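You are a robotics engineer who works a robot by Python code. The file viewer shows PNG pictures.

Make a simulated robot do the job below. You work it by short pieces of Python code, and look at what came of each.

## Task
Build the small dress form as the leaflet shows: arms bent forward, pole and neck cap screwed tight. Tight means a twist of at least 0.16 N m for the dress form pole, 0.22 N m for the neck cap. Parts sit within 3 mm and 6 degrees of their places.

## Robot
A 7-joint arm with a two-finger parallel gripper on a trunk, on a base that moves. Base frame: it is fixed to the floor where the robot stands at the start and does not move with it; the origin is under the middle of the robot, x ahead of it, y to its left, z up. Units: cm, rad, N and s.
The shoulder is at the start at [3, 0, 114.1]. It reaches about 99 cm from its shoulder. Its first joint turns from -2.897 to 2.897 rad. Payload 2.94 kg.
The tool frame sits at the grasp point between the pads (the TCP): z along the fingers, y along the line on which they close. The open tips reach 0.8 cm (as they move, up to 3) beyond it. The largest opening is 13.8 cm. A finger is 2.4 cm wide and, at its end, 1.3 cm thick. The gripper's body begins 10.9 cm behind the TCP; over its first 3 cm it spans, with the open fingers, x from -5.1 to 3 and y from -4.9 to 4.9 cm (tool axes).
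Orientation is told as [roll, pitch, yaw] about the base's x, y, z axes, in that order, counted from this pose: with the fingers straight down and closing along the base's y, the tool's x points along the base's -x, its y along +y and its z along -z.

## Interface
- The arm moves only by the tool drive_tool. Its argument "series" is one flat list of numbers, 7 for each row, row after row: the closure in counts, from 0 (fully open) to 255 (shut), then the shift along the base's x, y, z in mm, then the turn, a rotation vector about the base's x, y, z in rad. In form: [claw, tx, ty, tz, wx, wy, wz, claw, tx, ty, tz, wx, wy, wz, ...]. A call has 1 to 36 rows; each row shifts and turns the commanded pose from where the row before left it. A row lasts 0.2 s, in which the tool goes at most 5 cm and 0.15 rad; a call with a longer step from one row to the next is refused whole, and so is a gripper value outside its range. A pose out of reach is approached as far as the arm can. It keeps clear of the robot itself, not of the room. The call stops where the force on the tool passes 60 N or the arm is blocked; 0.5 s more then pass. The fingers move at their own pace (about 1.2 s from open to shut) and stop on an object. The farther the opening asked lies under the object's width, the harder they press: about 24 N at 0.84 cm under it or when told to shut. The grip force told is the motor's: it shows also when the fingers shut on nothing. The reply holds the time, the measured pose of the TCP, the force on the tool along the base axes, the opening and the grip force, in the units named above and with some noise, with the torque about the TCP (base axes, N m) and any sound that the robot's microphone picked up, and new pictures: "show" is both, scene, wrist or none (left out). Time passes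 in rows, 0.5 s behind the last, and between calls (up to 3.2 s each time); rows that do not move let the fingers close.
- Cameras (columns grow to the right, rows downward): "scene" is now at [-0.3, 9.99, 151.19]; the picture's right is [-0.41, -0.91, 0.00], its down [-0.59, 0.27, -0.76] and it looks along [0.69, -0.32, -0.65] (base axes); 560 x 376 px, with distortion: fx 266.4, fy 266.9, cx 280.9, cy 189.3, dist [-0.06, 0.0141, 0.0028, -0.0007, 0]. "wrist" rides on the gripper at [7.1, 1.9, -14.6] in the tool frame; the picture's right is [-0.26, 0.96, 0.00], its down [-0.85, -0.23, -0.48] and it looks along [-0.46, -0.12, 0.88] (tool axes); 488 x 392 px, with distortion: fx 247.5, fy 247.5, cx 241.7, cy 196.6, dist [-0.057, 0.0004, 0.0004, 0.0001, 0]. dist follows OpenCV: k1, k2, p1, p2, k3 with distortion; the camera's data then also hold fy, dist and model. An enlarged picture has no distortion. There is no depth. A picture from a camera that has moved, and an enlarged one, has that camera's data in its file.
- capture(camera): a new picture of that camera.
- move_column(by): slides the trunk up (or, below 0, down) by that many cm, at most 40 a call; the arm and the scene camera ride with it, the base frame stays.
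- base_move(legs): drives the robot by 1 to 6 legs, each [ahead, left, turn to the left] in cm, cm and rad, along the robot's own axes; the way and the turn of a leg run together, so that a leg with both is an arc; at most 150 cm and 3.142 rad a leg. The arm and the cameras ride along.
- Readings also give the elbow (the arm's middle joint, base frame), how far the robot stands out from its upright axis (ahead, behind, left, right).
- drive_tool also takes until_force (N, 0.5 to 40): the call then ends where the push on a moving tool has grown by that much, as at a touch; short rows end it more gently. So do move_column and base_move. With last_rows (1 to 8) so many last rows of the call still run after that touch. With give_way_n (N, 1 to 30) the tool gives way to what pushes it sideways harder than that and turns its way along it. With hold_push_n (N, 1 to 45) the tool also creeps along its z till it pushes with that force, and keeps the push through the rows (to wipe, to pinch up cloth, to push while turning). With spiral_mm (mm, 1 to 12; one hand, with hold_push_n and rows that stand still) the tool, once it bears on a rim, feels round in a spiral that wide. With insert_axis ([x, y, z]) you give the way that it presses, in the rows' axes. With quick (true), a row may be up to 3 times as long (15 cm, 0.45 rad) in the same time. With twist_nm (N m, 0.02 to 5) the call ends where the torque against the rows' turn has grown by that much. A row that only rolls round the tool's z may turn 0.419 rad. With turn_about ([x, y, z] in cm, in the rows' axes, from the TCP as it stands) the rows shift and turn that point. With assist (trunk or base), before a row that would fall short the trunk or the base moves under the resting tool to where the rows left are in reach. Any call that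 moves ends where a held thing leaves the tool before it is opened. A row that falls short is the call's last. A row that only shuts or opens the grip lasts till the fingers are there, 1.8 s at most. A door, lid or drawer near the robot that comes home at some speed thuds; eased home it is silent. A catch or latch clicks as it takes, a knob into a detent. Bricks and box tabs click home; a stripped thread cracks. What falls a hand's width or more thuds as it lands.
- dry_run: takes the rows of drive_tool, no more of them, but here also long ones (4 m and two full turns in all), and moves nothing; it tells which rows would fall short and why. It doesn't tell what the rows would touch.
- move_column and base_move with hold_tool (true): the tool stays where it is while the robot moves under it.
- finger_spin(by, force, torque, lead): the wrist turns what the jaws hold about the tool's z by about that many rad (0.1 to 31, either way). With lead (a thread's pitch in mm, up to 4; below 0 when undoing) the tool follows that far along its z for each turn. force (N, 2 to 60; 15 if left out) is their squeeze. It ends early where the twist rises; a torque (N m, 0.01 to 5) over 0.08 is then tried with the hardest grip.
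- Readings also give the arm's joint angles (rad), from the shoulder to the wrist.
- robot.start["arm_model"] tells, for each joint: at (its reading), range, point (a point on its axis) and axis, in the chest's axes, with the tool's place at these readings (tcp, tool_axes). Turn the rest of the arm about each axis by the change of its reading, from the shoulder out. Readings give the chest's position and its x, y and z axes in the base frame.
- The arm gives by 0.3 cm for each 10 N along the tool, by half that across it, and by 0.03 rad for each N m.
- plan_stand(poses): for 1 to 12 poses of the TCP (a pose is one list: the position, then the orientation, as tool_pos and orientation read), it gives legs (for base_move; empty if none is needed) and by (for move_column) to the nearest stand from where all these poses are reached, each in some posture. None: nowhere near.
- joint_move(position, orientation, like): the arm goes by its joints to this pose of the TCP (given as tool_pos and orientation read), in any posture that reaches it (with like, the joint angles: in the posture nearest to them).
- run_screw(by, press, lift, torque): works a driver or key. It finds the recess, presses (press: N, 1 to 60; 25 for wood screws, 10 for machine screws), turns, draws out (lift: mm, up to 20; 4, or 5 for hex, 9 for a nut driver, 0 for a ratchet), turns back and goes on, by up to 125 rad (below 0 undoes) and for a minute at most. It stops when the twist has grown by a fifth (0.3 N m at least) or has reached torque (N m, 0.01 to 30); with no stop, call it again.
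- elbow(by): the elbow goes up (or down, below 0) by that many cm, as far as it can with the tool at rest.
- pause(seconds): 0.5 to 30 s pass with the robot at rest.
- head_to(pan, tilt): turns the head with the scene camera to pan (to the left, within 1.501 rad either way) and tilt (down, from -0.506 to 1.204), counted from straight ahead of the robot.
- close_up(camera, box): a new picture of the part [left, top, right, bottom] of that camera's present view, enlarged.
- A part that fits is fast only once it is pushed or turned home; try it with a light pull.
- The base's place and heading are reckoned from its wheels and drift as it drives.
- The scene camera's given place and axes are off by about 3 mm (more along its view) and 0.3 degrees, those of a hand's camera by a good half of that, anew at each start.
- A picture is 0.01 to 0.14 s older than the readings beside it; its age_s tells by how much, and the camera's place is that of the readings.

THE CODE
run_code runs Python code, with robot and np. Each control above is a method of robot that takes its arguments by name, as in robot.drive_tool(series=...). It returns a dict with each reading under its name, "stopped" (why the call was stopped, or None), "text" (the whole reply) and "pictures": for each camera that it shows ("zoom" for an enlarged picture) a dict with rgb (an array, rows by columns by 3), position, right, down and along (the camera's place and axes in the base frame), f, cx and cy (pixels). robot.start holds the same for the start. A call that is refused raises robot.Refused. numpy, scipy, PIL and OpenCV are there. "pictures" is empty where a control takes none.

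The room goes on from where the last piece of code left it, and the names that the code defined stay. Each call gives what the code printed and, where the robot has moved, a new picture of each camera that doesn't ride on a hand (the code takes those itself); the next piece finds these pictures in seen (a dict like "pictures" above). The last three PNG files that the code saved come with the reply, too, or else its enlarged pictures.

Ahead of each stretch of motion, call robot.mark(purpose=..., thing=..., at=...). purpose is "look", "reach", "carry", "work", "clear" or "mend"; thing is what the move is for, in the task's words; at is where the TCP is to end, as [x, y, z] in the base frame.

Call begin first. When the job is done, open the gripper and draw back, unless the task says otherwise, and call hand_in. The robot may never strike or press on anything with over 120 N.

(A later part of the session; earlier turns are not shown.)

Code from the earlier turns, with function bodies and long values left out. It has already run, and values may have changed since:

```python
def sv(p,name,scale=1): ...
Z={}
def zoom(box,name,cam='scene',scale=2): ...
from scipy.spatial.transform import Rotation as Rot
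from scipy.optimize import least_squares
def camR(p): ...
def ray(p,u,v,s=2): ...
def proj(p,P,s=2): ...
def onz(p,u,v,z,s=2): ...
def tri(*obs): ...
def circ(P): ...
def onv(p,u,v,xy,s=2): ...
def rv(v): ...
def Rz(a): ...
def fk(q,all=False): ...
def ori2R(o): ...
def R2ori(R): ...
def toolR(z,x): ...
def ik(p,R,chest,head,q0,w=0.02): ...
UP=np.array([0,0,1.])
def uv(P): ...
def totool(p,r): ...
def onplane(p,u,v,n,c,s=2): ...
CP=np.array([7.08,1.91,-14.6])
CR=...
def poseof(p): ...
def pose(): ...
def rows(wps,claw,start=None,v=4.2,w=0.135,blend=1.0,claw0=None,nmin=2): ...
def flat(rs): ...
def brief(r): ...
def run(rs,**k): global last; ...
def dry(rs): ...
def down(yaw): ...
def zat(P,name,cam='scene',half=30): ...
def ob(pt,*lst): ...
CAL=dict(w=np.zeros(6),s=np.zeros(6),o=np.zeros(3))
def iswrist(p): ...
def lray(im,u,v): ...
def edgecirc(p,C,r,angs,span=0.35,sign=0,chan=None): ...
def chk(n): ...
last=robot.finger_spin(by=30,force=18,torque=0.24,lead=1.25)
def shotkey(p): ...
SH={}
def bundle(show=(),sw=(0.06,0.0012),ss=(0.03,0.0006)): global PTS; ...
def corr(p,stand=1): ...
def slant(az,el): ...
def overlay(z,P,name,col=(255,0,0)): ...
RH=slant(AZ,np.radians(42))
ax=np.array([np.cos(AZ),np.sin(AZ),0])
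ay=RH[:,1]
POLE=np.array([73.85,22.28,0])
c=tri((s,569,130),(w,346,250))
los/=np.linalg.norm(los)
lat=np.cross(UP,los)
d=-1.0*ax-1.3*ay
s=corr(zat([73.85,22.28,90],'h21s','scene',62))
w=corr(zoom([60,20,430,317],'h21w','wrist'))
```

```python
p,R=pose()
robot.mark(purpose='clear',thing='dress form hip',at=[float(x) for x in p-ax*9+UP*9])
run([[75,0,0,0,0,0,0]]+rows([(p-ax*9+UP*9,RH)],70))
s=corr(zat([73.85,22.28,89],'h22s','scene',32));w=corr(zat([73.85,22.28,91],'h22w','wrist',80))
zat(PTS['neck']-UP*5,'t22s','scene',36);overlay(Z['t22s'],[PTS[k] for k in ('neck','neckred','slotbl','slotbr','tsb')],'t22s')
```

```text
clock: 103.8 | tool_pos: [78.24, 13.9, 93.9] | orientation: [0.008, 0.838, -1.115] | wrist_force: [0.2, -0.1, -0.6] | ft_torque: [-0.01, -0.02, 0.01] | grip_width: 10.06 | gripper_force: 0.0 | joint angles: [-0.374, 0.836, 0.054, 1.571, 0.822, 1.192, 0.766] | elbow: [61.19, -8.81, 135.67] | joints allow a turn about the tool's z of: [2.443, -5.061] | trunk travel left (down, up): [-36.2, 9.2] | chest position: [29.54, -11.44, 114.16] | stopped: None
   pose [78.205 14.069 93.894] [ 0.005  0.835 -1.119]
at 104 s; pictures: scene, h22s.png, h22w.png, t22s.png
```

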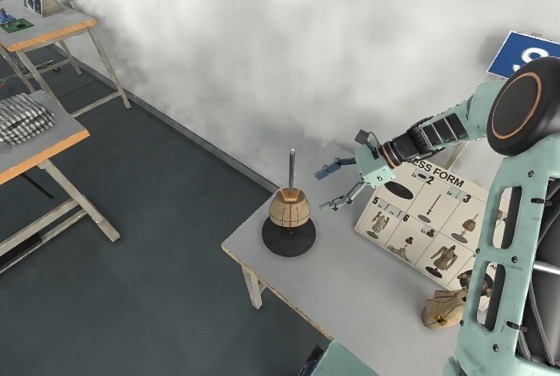

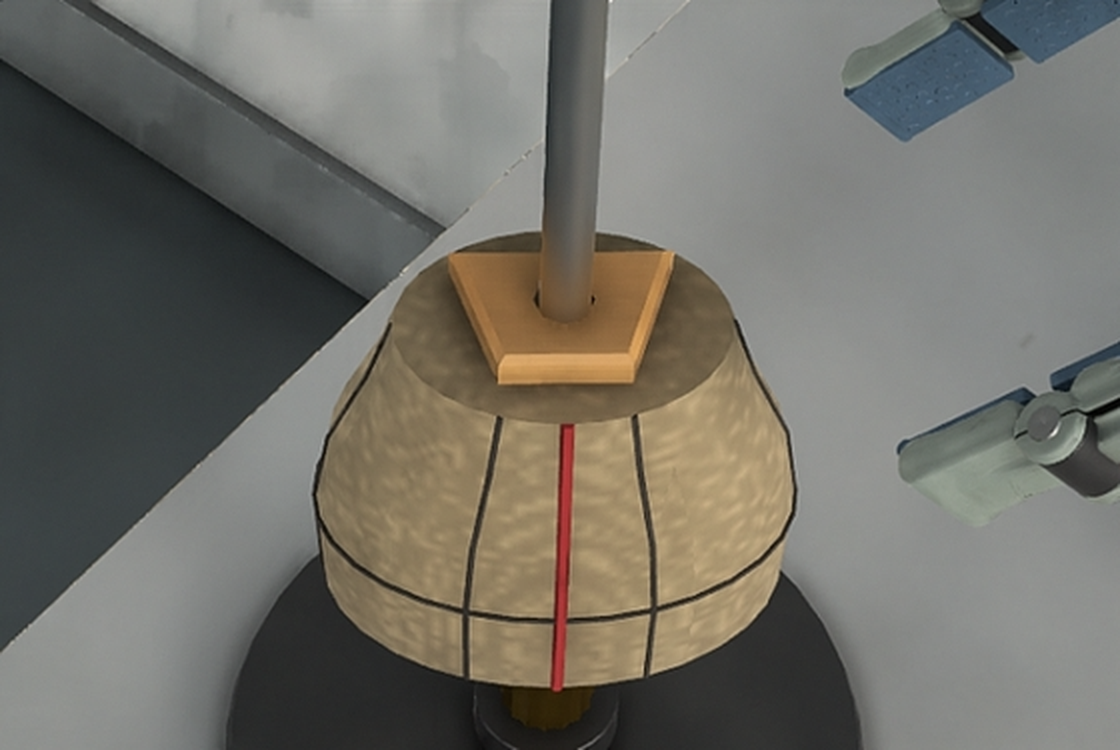

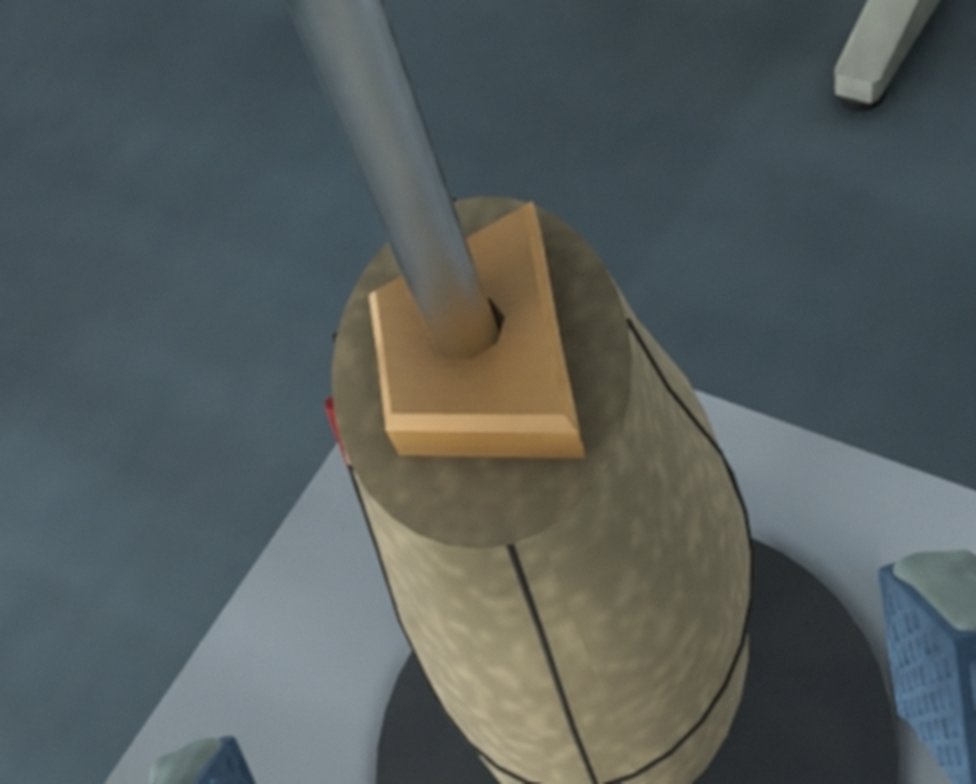

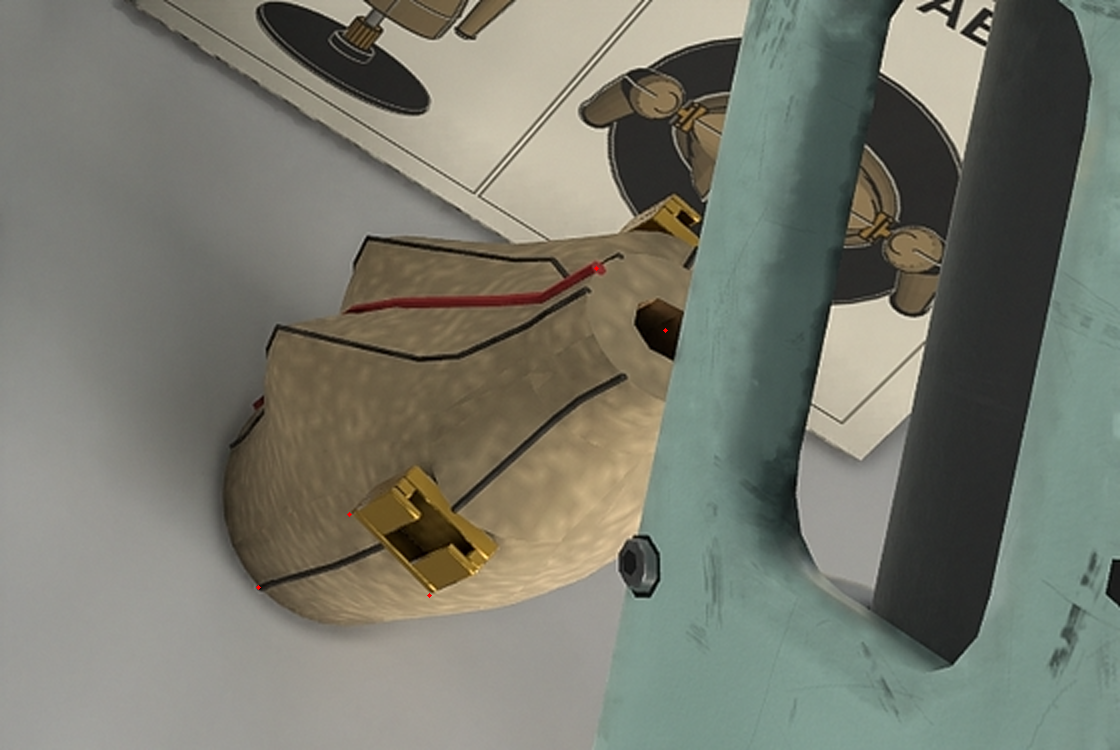

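```python
for n,a,b in [('tl',(391,323),(453,201)),('tr',(735,321),(511,546)),('rt',(568,426),(329,401))]: print(n,tri((s,*a),(w,*b)),onz(s,*a,91.73))
print(onz(s,499,384,91.73),onz(s,634,382,91.73),onz(s,452,254,92.6),onz(s,672,251,92.6))
NK=PTS['neck'].copy();YT=np.radians(-31.43)
robot.mark(purpose='reach',thing='dress form torso',at=[float(NK[0]),float(NK[1]),88.75])
rs=rows([([70,-8,101],slant(np.radians(138),np.radians(72))),([NK[0],NK[1],96],down(YT))],140,claw0=70);dry(rs);run(rs)
w=corr(zat(NK-UP*2,'t23w','wrist',95));overlay(Z['t23w'],[PTS[k] for k in ('neck','neckred','slotbl','slotbr','tsb')],'t23w')
zat([59.9+.5,-21.4-.3,84],'s23w','wrist',32);zat([70.9-.5,-28.1+.3,84],'s23bw','wrist',32)
```

```text
tl (array([72.168, 25.98 , 91.845]), array([0.002, 0.002])) [72.245 26.016 91.73 ]
tr (array([75.505, 18.688, 91.82 ]), array([0.025, 0.025])) [75.558 18.682 91.73 ]
rt (array([71.137, 21.114, 91.864]), array([0.045, 0.045])) [71.2   21.103 91.73 ]
[71.65  23.009 91.73 ] [72.962 20.187 91.73 ] [74.075 25.266 92.6  ] [76.247 20.584 92.6  ]
12 every row is in reach
clock: 106.8 | tool_pos: [65.34, -24.93, 96.0] | orientation: [0.002, 0.004, -0.546] | wrist_force: [-0.5, 0.6, 1.2] | ft_torque: [-0.01, -0.02, 0.01] | grip_width: 6.19 | gripper_force: 0.0 | joint angles: [-0.126, 0.223, -0.253, 2.258, 0.094, 0.672, 0.084] | elbow: [43.65, -14.46, 148.5] | joints allow a turn about the tool's z of: [3.84, -3.316] | trunk travel left (down, up): [-36.2, 9.2] | chest position: [29.53, -11.44, 114.16] | stopped: None
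   pose [ 65.632 -24.91   95.922] [ 0.004  0.004 -0.547]
at 107 s; pictures: scene, t23w.png, s23w.png, s23bw.png
```

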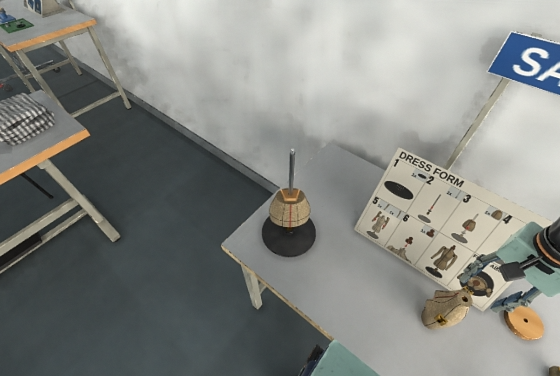

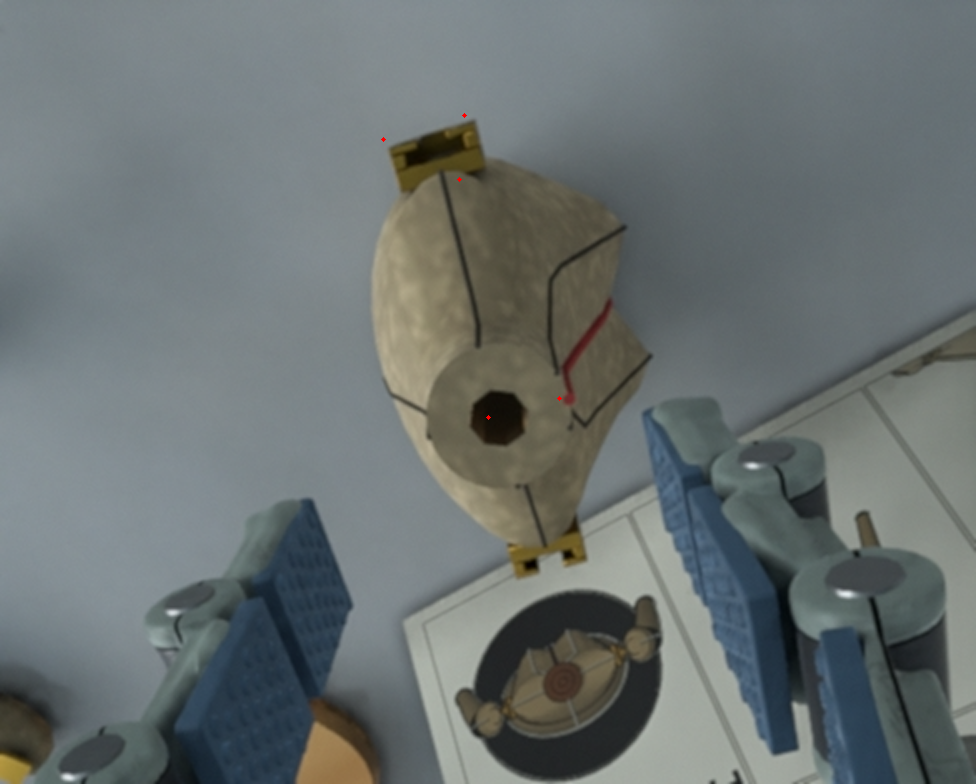

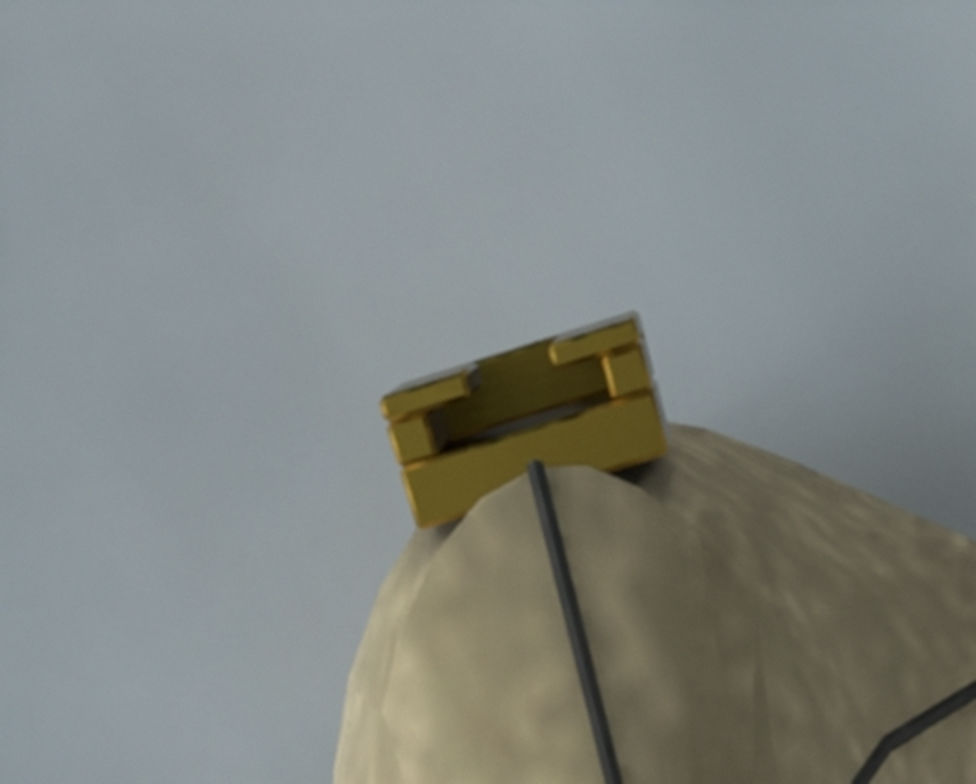

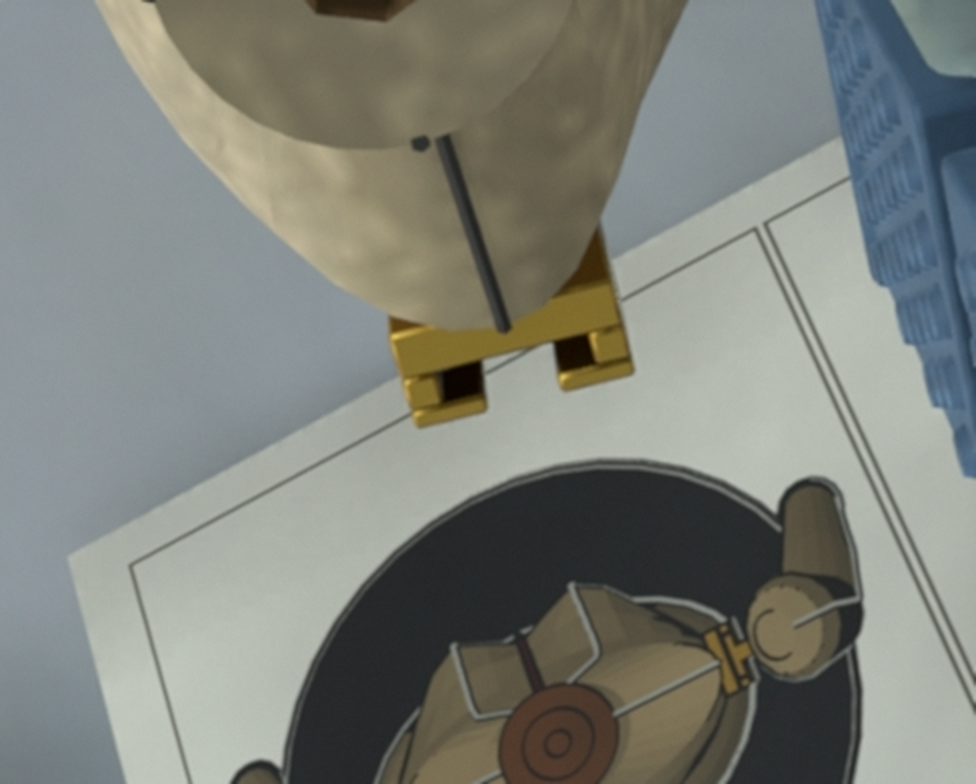

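```python
ob('neck',('t23w',497,418));ob('neckred',('t23w',569,400),('t22s',599,268));ob('tsb',('t22s',260,586))
ob('Lof',('s23w',633,319),('slot1',471,470),('t2w',796,274));ob('Lob',('s23w',381,403),('slot1',673,444),('t2w',766,172))
ob('Lif',('s23w',666,453),('slot1',461,391),('t2w',740,307));ob('Lib',('s23w',421,528),('slot1',661,365),('t2w',706,205))
ob('Rob',('t2w',104,531),('s23bw',417,427));ob('Rib',('t2w',163,503),('s23bw',391,338));ob('Rif',('t2w',200,598),('s23bw',609,279));ob('Rof',('t2w',152,625),('s23bw',633,372))
ob('Lseam',('s23w',535,464),('slot1',563,392),('t2w',735,254));ob('Rseam',('s23bw',504,329),('t2w',174,558))
ob('Lbust',('t23w',625,227),('torso1',430,562),('t22s',276,327),('torso',329,436));ob('Rbust',('t23w',651,355),('torso1',419,444),('t22s',367,238),('torso',346,331),('t2w',305,584))
bundle(show=('neck',))
NK=PTS['neck'].copy();dl=PTS['Lof']+PTS['Lob']+PTS['Lif']+PTS['Lib']-PTS['Rof']-PTS['Rob']-PTS['Rif']-PTS['Rib'];aL=np.arctan2(dl[1],dl[0]);print(np.degrees(aL))
TF=Rz(aL-np.pi/2) # x front, y left
TM={k:TF.T@(PTS[k]-NK) for k in ['neck','neckred','tsb','Lof','Lob','Lif','Lib','Rof','Rob','Rif','Rib','Lseam','Rseam','Lbust','Rbust','slotbl','slotbr']}
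for k,v in TM.items():print(k,v)
w=corr(Z['s23w']);zs=np.mean([PTS[k][2] for k in ('Lif','Lib','Rif','Rib')])
for n,q in [('backface b',(436,455)),('backface f',(612,399)),('lip in b',(424,412)),('lip in f',(602,355)),('gap b',(470,393)),('gap f',(554,363)),('lip out',(466,374)),('lip out',(550,346))]:print(n,TF.T@(onz(w,*q,zs)-NK))
def tpose():
    p=robot.capture(camera='wrist')['pictures']['wrist'];e=SH.get(shotkey(p),np.zeros(6));R=camR(p);q=dict(p);t=p['position']+R@e[:3];R=R@rv(e[3:]);q.update(position=t,right=R[:,0],down=R[:,1],along=R[:,2]);return poseof(q)
p,R=tpose();print(p,R2ori(R))
def intool(z):
    R=CR@rv(CAL['w'][3:]);q=dict(z);q.update(position=CP+CR@CAL['w'][:3],right=R[:,0],down=R[:,1],along=R[:,2]);return q
print(onz(intool(Z['t23w']),497,418,7.95))
```

```text
cost 87.45776469906976 n 236
w [0.079 0.107 0.159] [-3.185 -3.374  1.097] sd [0.025 0.046 0.106] [1.171 1.183 1.12 ]
s [-0.047 -0.354  0.038] [ 1.126 -0.417 -1.255] sd [0.087 0.129 0.103] [1.528 1.293 0.901]
neck [ 65.472 -24.757  88.003] [0.049 0.039 0.122] [0.2, 0.7, 0.4, 0.4]
149.0603437092591
neck [0. 0. 0.]
neckred [ 1.715 -0.034 -0.029]
tsb [  0.024   3.965 -16.055]
Lof [ 1.091  5.997 -3.849]
Lob [-1.065  5.978 -3.814]
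Lif [ 1.092  4.989 -3.898]
Lib [-1.051  4.987 -3.917]
Rof [ 1.096 -6.029 -3.873]
Rob [-1.072 -6.097 -3.995]
Rif [ 1.097 -5.047 -3.93 ]
Rib [-1.054 -5.021 -3.813]
Lseam [ 0.028  5.192 -3.845]
Rseam [ 0.018 -5.216 -3.784]
Lbust [ 4.536  1.975 -8.909]
Rbust [ 4.554 -1.992 -8.895]
slotbl [-1.096  6.108 -5.809]
slotbr [ 1.082  6.09  -5.863]
backface b [-0.754  5.479 -3.89 ]
backface f [ 0.778  5.49  -3.89 ]
lip in b [-0.749  5.815 -3.89 ]
lip in f [ 0.79   5.826 -3.89 ]
gap b [-0.339  5.848 -3.89 ]
gap f [ 0.394  5.875 -3.89 ]
lip out [-0.328  5.992 -3.89 ]
lip out [ 0.398  6.004 -3.89 ]
[ 65.503 -24.999  95.911] [ 0.003  0.005 -0.547]
[0.106 0.159 7.95 ]
at 107 s; pictures: none, as the robot has not moved
```

```python
YT=aL-np.pi
tg=p+R@np.array([0.106,0.159,7.95])+UP*0.75;print(tg)
run(rows([(tg,down(YT))],160,start=(p,rv(Rot.from_matrix(down(-0.547)@R.T).as_rotvec()*0.4)@R),claw0=140,v=3))
w=zat(NK-UP*2,'t24w','wrist',125);overlay(w,[PTS[k] for k in ('neck','neckred','Lof','Lob','Rof','Rob')],'t24w')
```

```text
[ 65.474 -24.77   88.712]
clock: 108.2 | tool_pos: [65.4, -24.76, 88.71] | orientation: [-0.004, 0.003, -0.544] | wrist_force: [0.8, 0.6, -0.2] | ft_torque: [0.0, 0.02, 0.0] | grip_width: 5.13 | gripper_force: 0.0 | joint angles: [-0.084, 0.407, -0.201, 2.293, 0.173, 0.459, 0.024] | elbow: [49.38, -16.16, 145.76] | joints allow a turn about the tool's z of: [3.84, -4.189] | trunk travel left (down, up): [-36.2, 9.2] | chest position: [29.54, -11.46, 114.16] | stopped: None
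   pose [ 65.42  -24.69   88.761] [-0.003  0.004 -0.548]
at 108 s; pictures: scene, t24w.png
```

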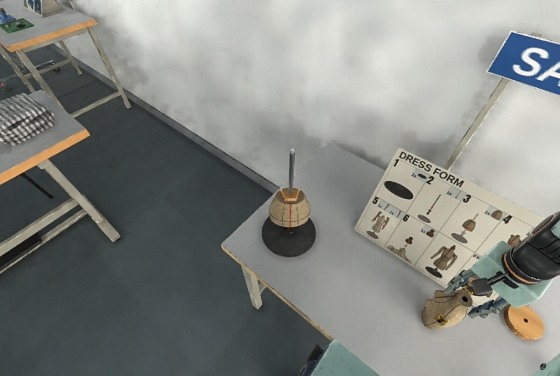

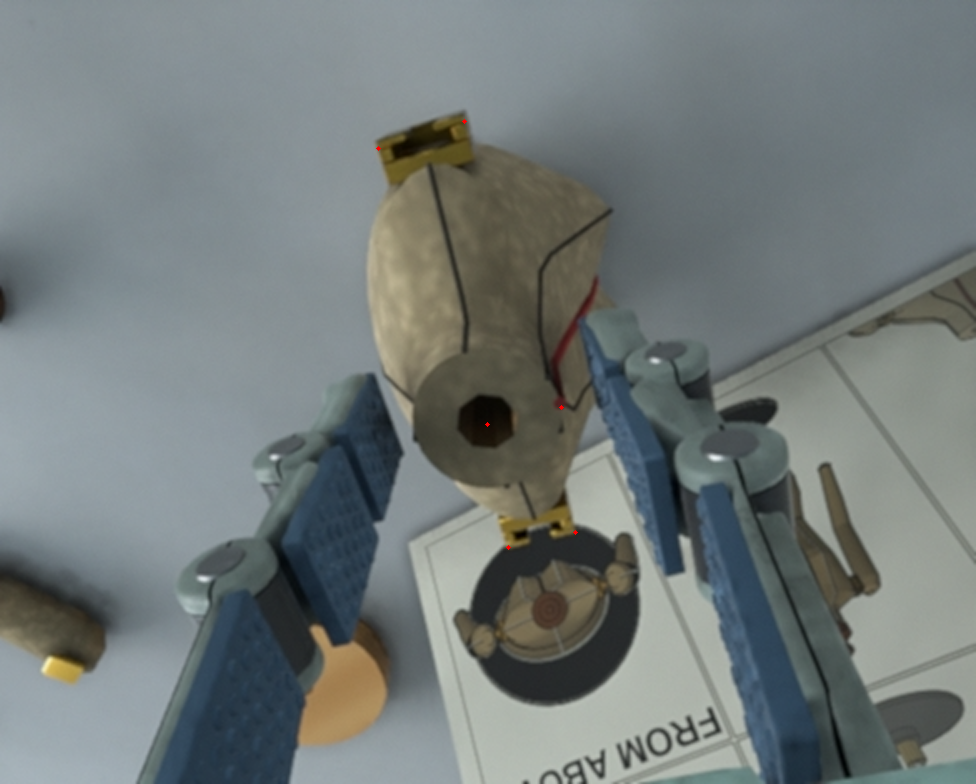

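```python
run([[180,0,0,0,0,0,0],[220,0,0,0,0,0,0],[220,0,0,0,0,0,0]])
w=zat(NK-UP*2,'t25w','wrist',125)
p,R=pose();YF=R2ori(R)[2]+np.radians(204.8)-(aL-np.pi/2);print(YF)
rs=rows([(p+UP*8,None),([65,-17,112],down(0.35)),([68,3,128],down(1.4)),(POLE+UP*129,down(YF)),(POLE+UP*127.4,down(YF))],220,start=(np.array([65.43,-24.74,88.73]),rv(Rot.from_matrix(down(R2ori(R)[2])@R.T).as_rotvec()*0.5)@R))
d=dry(rs)
if last['grip_width']>2.8 and 'every row is in reach' in d:
    robot.mark(purpose='carry',thing='dress form torso',at=[73.85,22.28,108.5])
    run(rs)
    s=corr(zat([73.85,22.28,118],'t26s','scene',58));p,R=pose();w=corr(zat(p-UP*2.75,'t26w','wrist',125))
```

```text
clock: 109.3 | tool_pos: [65.37, -24.74, 88.71] | orientation: [-0.008, -0.002, -0.537] | wrist_force: [-0.5, -0.4, 0.5] | mean force: [-0.18, 0.27, -0.02] | ft_torque: [-0.01, 0.0, -0.01] | grip_width: 3.65 | gripper_force: 23.5 | joint angles: [-0.093, 0.403, -0.204, 2.3, 0.164, 0.449, 0.028] | elbow: [49.55, -15.87, 145.94] | joints allow a turn about the tool's z of: [3.84, -4.189] | trunk travel left (down, up): [-36.2, 9.2] | chest position: [29.53, -11.45, 114.16] | stopped: None
   pose [ 65.516 -24.785  88.791] [-0.008 -0.003 -0.539]
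2.004731025088131
24 every row is in reach
clock: 114.6 | tool_pos: [73.85, 22.48, 127.32] | orientation: [-0.002, 0.005, 2.004] | wrist_force: [0.1, 0.3, -2.5] | ft_torque: [0.0, 0.03, 0.0] | grip_width: 3.65 | gripper_force: 23.9 | joint angles: [-0.834, 0.511, 0.257, 0.86, -0.133, 1.782, -1.239] | elbow: [49.06, -0.56, 143.78] | joints allow a turn about the tool's z of: [4.538, -1.92] | trunk travel left (down, up): [-36.2, 9.2] | chest position: [29.57, -11.35, 114.17] | stopped: None
   pose [ 73.87   22.367 127.248] [-0.003  0.005  2.001]
at 115 s; pictures: scene, t25w.png, t26s.png, t26w.png
```

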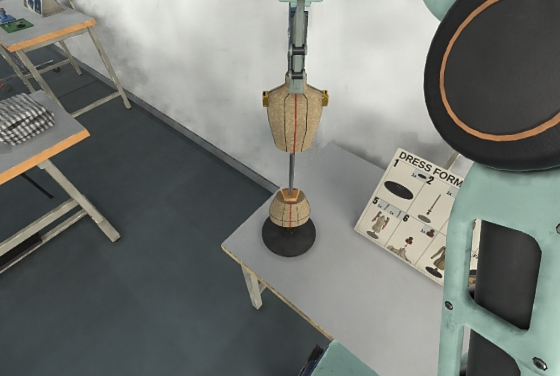

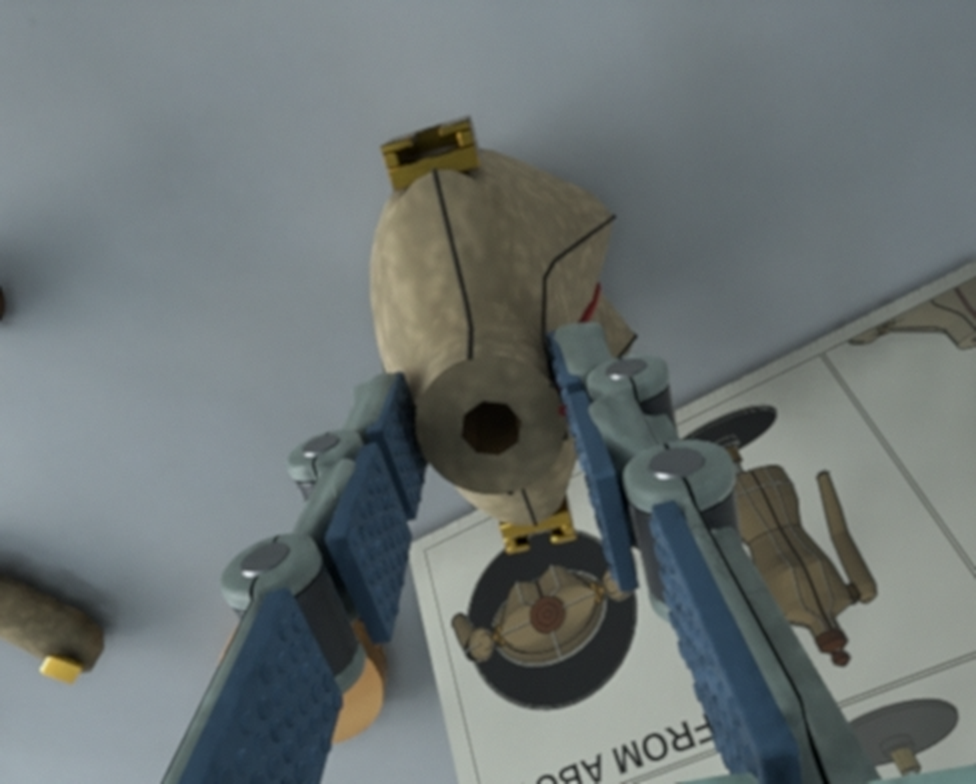

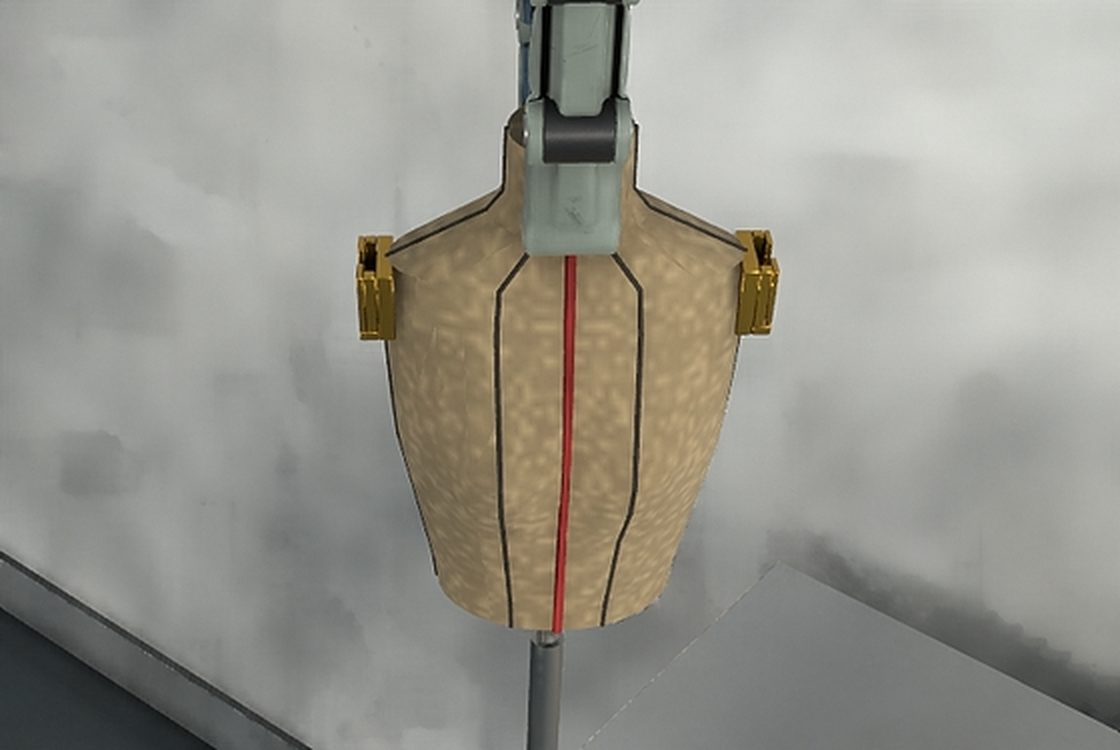

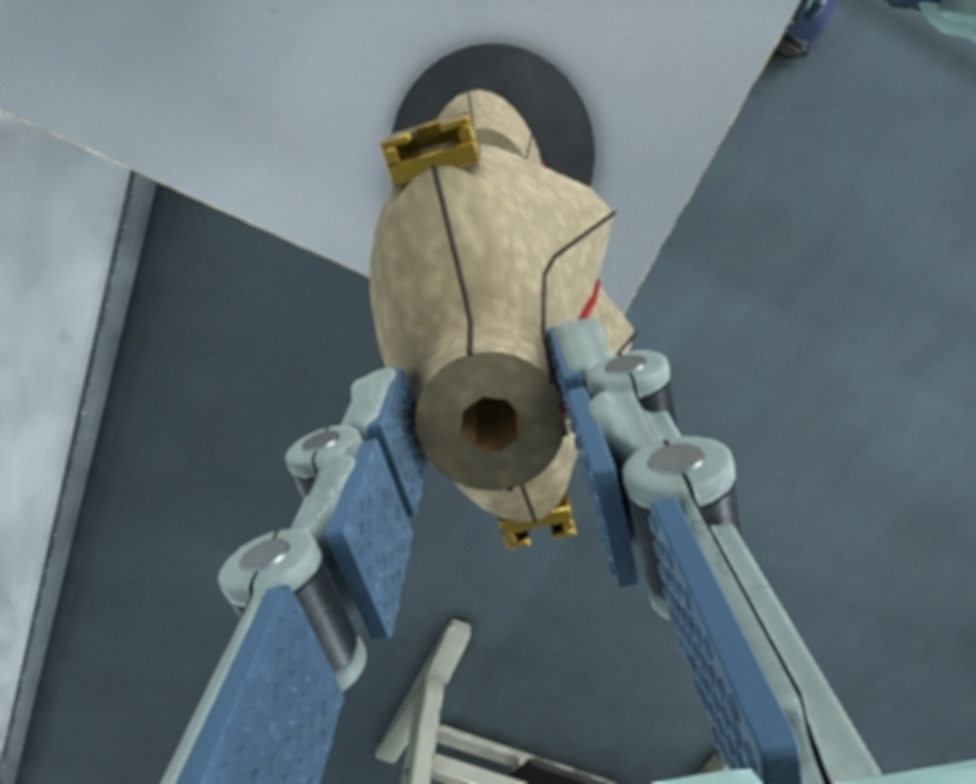

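```python
M={'neck':(0,0,0),'neckred':(1.71,0,-.02),'botred':(2.93,0,-16.0)}
for S_,sg in (('L',1),('R',-1)):
    M.update({S_+'of':(1.08,sg*6.02,-3.88),S_+'ob':(-1.08,sg*6.02,-3.88),S_+'if':(1.08,sg*5.0,-3.88),S_+'ib':(-1.08,sg*5.0,-3.88),S_+'seam':(0,sg*5.2,-3.82),S_+'bust':(4.545,sg*1.98,-8.9),S_+'bot':(0,sg*4.0,-16.0),S_+'neck':(0,sg*1.7,0),S_+'botf':(2.68,sg*1.54,-16.0)})
def fitpose(model,obs,t0,R0_,prior=None):
    rs=[(np.array(model[k],float),)+ray(im,u,v) for k,im,u,v in obs]
    def f(x):
        R=rv(x[3:])@R0_;o=np.concatenate([np.cross(x[:3]+R@m-o,d) for m,o,d in rs])/0.03
        return o if prior is None else np.r_[o,prior(x[:3],R)]
    s_=least_squares(f,np.r_[t0,0,0,0],loss='soft_l1',f_scale=2);print('res mm',np.linalg.norm(s_.fun[:3*len(rs)].reshape(-1,3),axis=1)*.3)
    return s_.x[:3],rv(s_.x[3:])@R0_
t,Rt=fitpose(M,[('Lseam',s,745,250),('Rseam',s,389,254),('Lneck',s,636,125),('Rneck',s,506,127),('Rbot',s,437,575),('botred',s,557,631),('Rbotf',s,511,625),('Lbotf',s,604,624),('Lof',s,778,266),('Rof',s,357,273),('neck',w,490,423),('Lseam',w,437,168),('Rseam',w,534,520),('Lbust',w,614,213),('Rbust',w,635,333),('Lof',w,470,124),('Lob',w,383,151)],p-UP*.7,Rz(np.radians(204.8)))
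print(t,Rt[:,2],np.degrees(np.arctan2(Rt[1,0],Rt[0,0]))%360,'mouth',t+Rt@[0,0,-15],'pole',onv(s,546,641,POLE))
print(edgecirc(w,[73.85,22.3,72.7],8.9,np.arange(-150,-10,5),.7,1))
```

```text
res mm [0.187 0.892 0.826 0.556 1.013 0.274 0.22  0.426 1.868 1.424 1.408 0.803 1.279 0.538 0.408 1.514 1.852]
[ 73.805  22.338 126.809] [-0.007  0.008  1.   ] 204.2623491786224 mouth [ 73.912  22.222 111.81 ] pole [ 73.821  22.358 107.51 ]
(array([73.873, 22.239,  8.89 ]), np.float64(0.004501887157091211), 28)
at 115 s; pictures: none, as the robot has not moved
```

```python
run([[220,0,0,-8,0.0055,0.005,0.008],[220,0,0,-10,0,0,0]]+[[220,0,0,-4,0,0,0]]*9+[[220,0,0,-20,0,0,0]]*6,until_force=4.5)
p,R=pose();s=corr(zat(p-UP*12,'t27s','scene',52));w=corr(zat(p-UP*2.75,'t27w','wrist',125))
```

```text
clock: 122.3 | tool_pos: [73.83, 22.36, 110.2] | orientation: [0.003, -0.005, 2.009] | wrist_force: [-0.6, -0.3, -1.7] | ft_torque: [0.0, -0.03, 0.0] | grip_width: 3.65 | gripper_force: 23.4 | joint angles: [-0.775, 0.485, 0.269, 1.405, -0.124, 1.269, -1.225] | elbow: [48.92, -1.81, 144.51] | joints allow a turn about the tool's z of: [4.887, -1.92] | trunk travel left (down, up): [-36.2, 9.2] | chest position: [29.57, -11.35, 114.17] | stopped: None
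   pose [ 73.757  22.296 110.107] [ 0.003 -0.005  2.007]
at 122 s; pictures: scene, t27s.png, t27w.png
```

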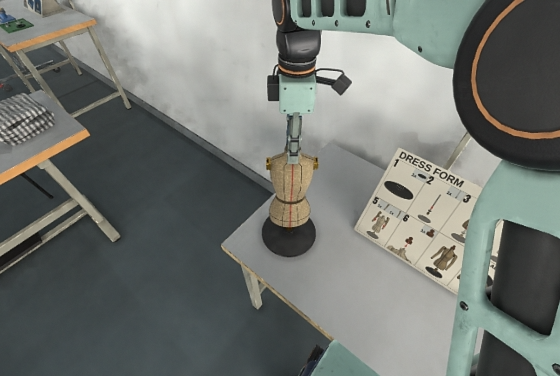

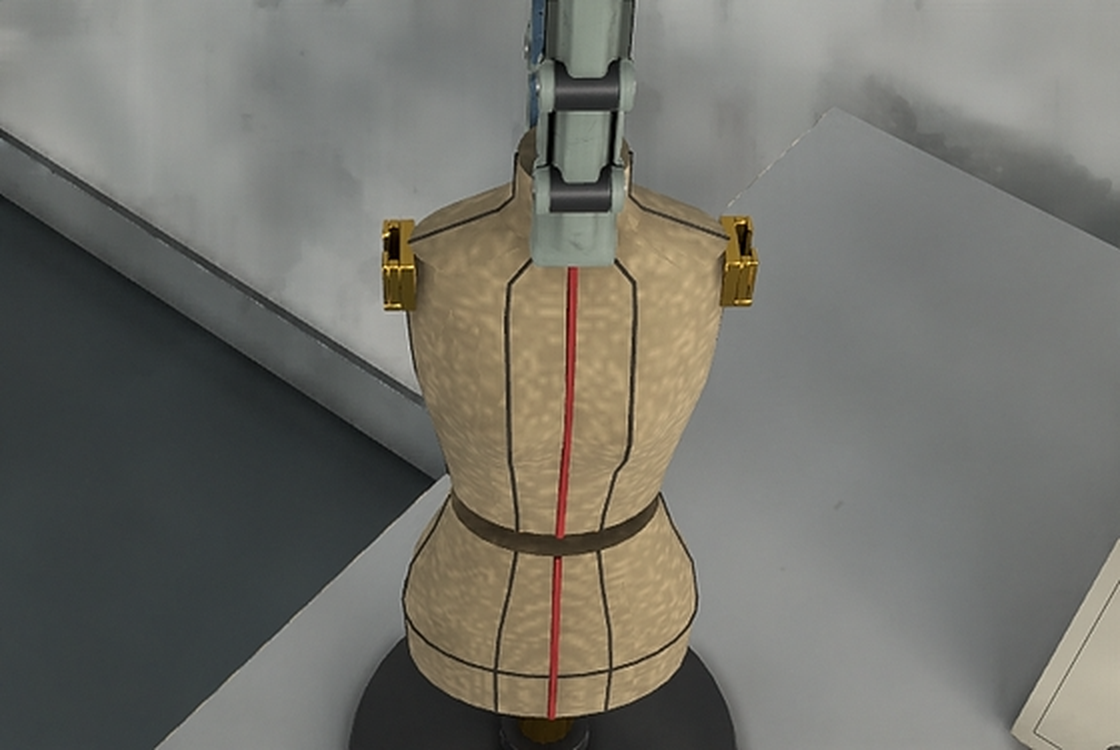

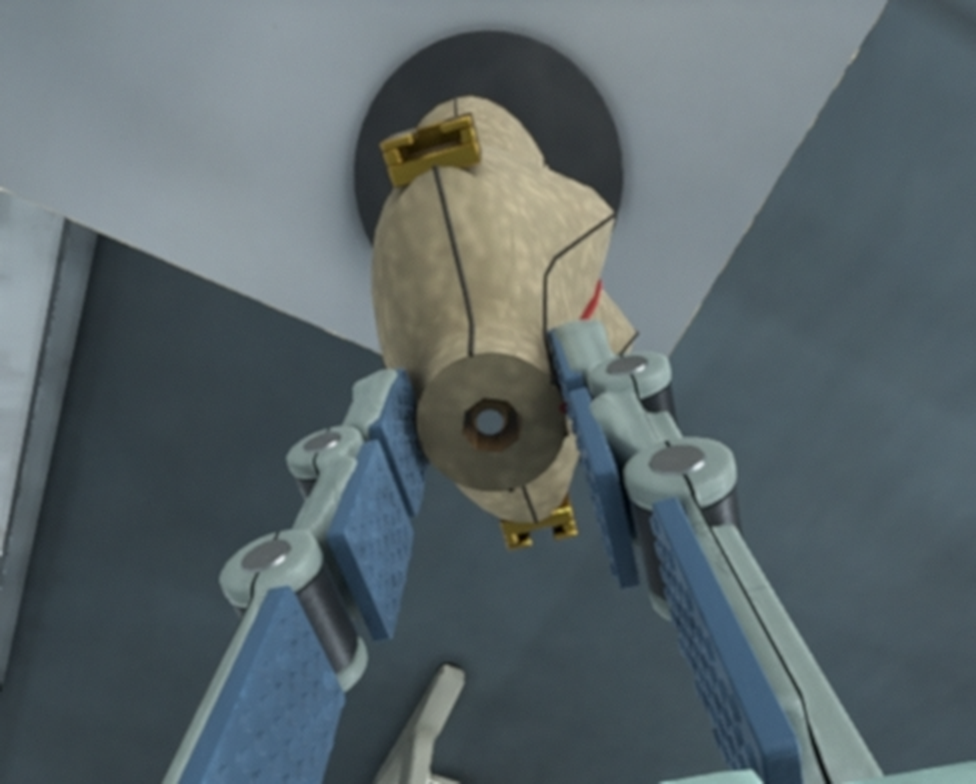

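```python
run([[220,0,0,-2.5,0,0,0]]*9,until_force=9)
p,R=pose();s=corr(zat(p-UP*12,'t28s','scene',52));w=corr(zat(p-UP*2.75,'t28w','wrist',125))
```

```text
clock: 124.1 | tool_pos: [73.74, 22.33, 109.35] | orientation: [0.003, -0.005, 2.009] | wrist_force: [0.4, -1.0, 0.8] | ft_torque: [0.0, -0.03, -0.05] | grip_width: 3.65 | gripper_force: 24.0 | joint angles: [-0.773, 0.49, 0.269, 1.419, -0.127, 1.248, -1.222] | elbow: [49.6, -1.49, 144.42] | joints allow a turn about the tool's z of: [4.887, -2.269] | trunk travel left (down, up): [-36.2, 9.1] | chest position: [29.55, -11.37, 114.17] | stopped in row 6: the force on the tool changed by as much as was asked; the commanded pose now lies on the row's line, as far along as the tool got | stopped: stopped in row 6: the force on the tool changed by as much as was asked; the commanded pose now lies on the row's line, as far along as the tool got
   pose [ 73.822  22.302 109.339] [ 0.001 -0.006  2.009]
at 124 s; pictures: scene, t28s.png, t28w.png
```

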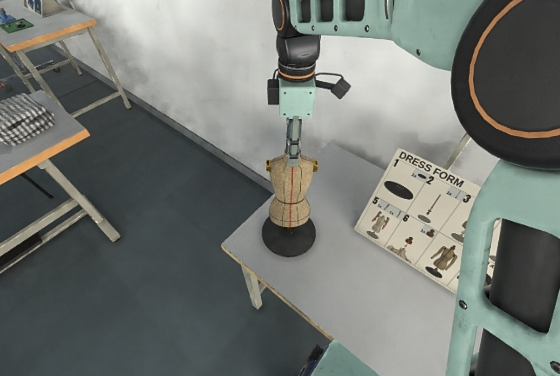

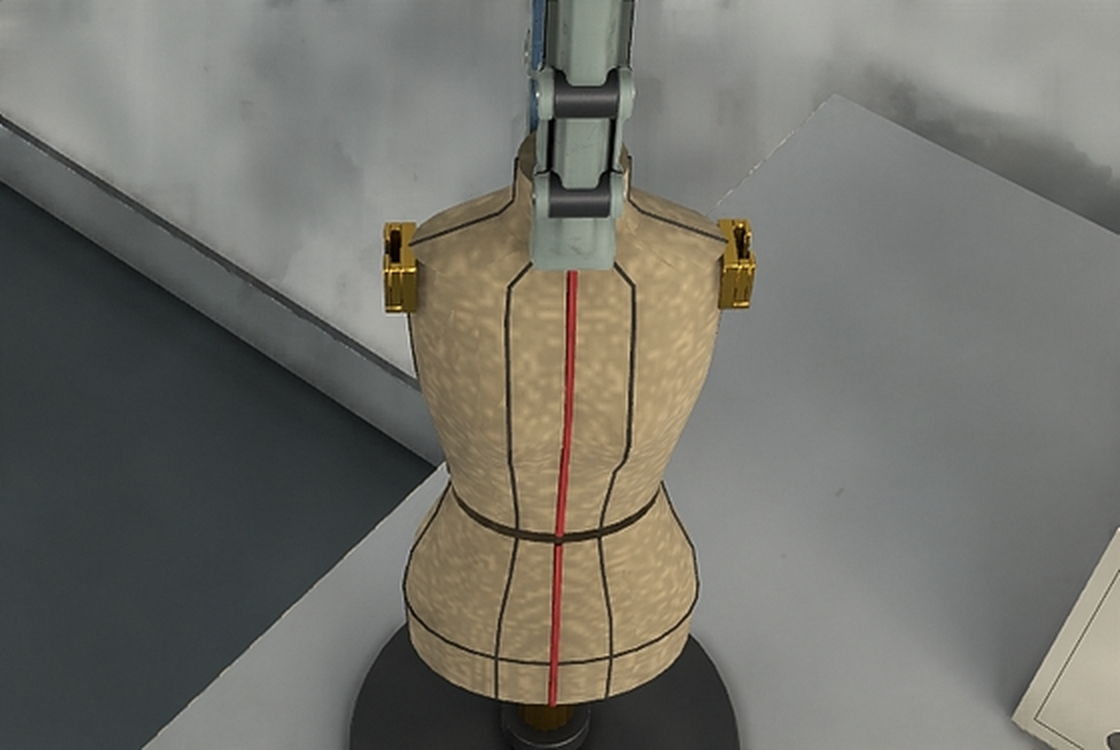

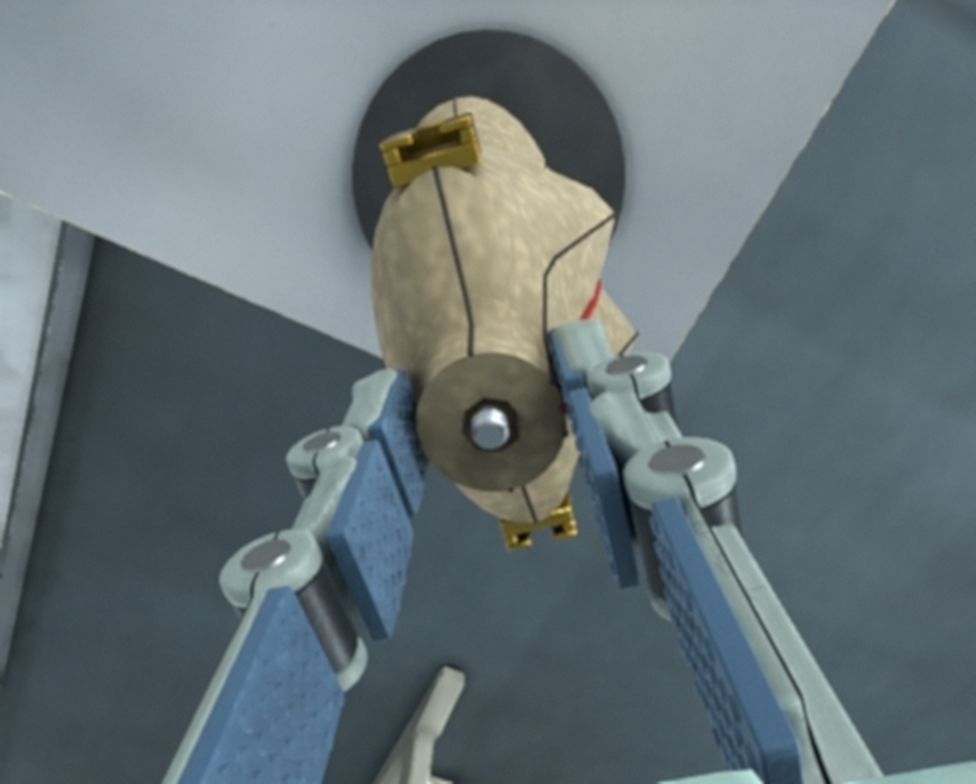

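```python
s=corr(zat([72.5,21.7,92],'t29s','scene',16))
```

```text
at 124 s; pictures: t29s.png
```

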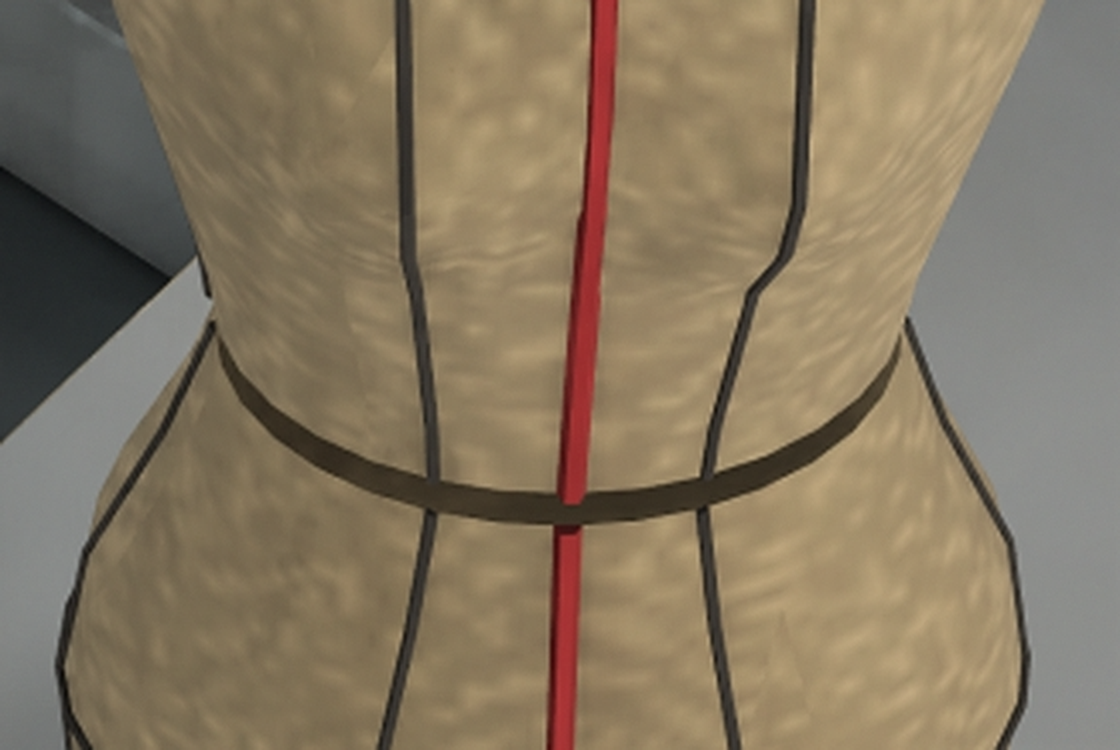

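```python
robot.mark(purpose='work',thing='dress form torso',at=[73.8,22.3,108.7])
run([[220,0,0,0,0,0,-0.008]]*3+[[220,0,0,0,0,0,0]]*5,hold_push_n=16)
s=corr(zat([72.5,21.7,92],'t30s','scene',16))
```

```text
clock: 126.2 | tool_pos: [73.69, 22.33, 108.48] | orientation: [-0.007, -0.006, 1.988] | wrist_force: [1.1, 0.7, 9.3] | mean force: [0.51, 0.2, 8.16] | ft_torque: [-0.02, -0.07, -0.01] | grip_width: 3.65 | gripper_force: 24.1 | joint angles: [-0.777, 0.492, 0.265, 1.445, -0.129, 1.215, -1.199] | elbow: [49.42, -1.76, 144.43] | joints allow a turn about the tool's z of: [4.887, -2.443] | trunk travel left (down, up): [-36.2, 9.1] | chest position: [29.53, -11.38, 114.16] | stopped: None
   pose [ 73.787  22.303 108.388] [-0.008 -0.006  1.988]
at 126 s; pictures: scene, t30s.png
```

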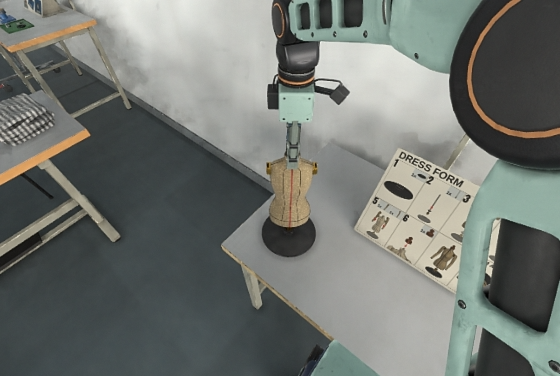

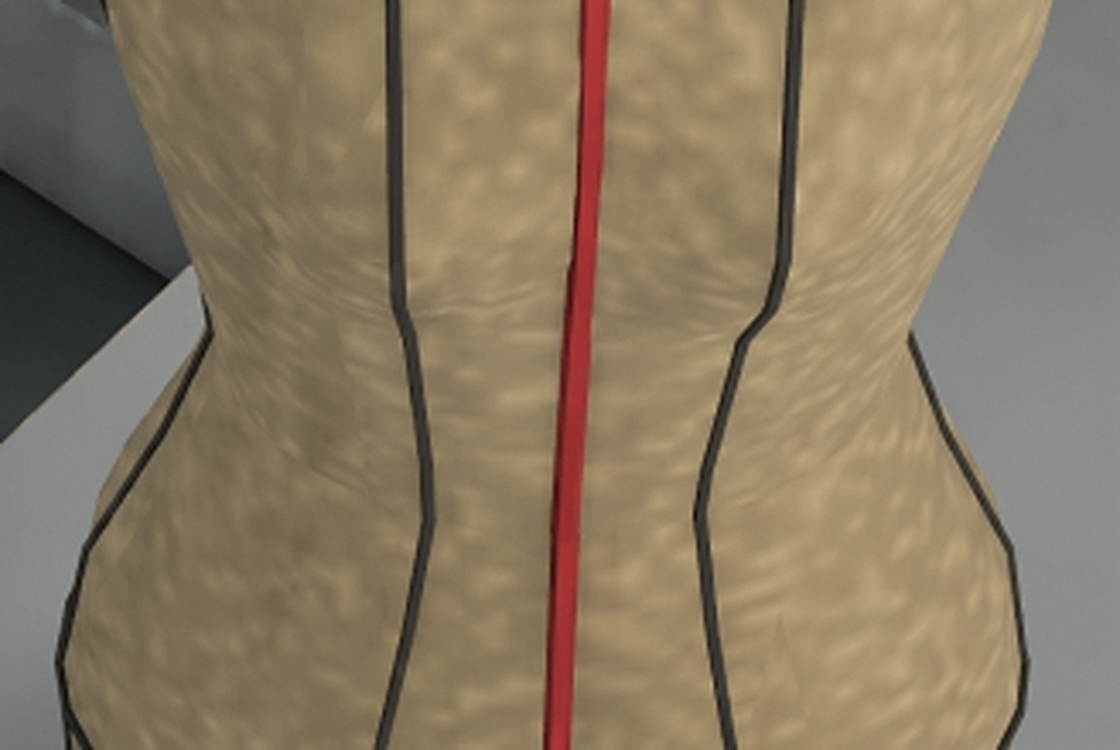

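```python
p,R=pose()
robot.mark(purpose='clear',thing='dress form torso',at=[73.8,22.3,116])
run([[170,0,0,2.5,0,0,0],[150,0,0,0,0,0,0]]+rows([(p+UP*7.5,down(1.65))],150))
s=corr(zat([73.85,22.28,103],'t31s','scene',32));w=corr(zat([73.85,22.28,105],'t31w','wrist',85))
```

```text
clock: 128.2 | tool_pos: [73.6, 22.55, 115.76] | orientation: [0.014, -0.004, 1.65] | wrist_force: [-0.1, 0.5, 0.1] | ft_torque: [0.0, 0.03, -0.01] | grip_width: 5.7 | gripper_force: 0.1 | joint angles: [-0.815, 0.464, 0.218, 1.271, -0.086, 1.426, -0.892] | elbow: [48.23, -1.41, 144.79] | joints allow a turn about the tool's z of: [4.189, -2.269] | trunk travel left (down, up): [-36.2, 9.2] | chest position: [29.57, -11.42, 114.28] | stopped: None
   pose [ 73.658  22.467 115.623] [ 0.013 -0.002  1.648]
at 128 s; pictures: scene, t31s.png, t31w.png
```

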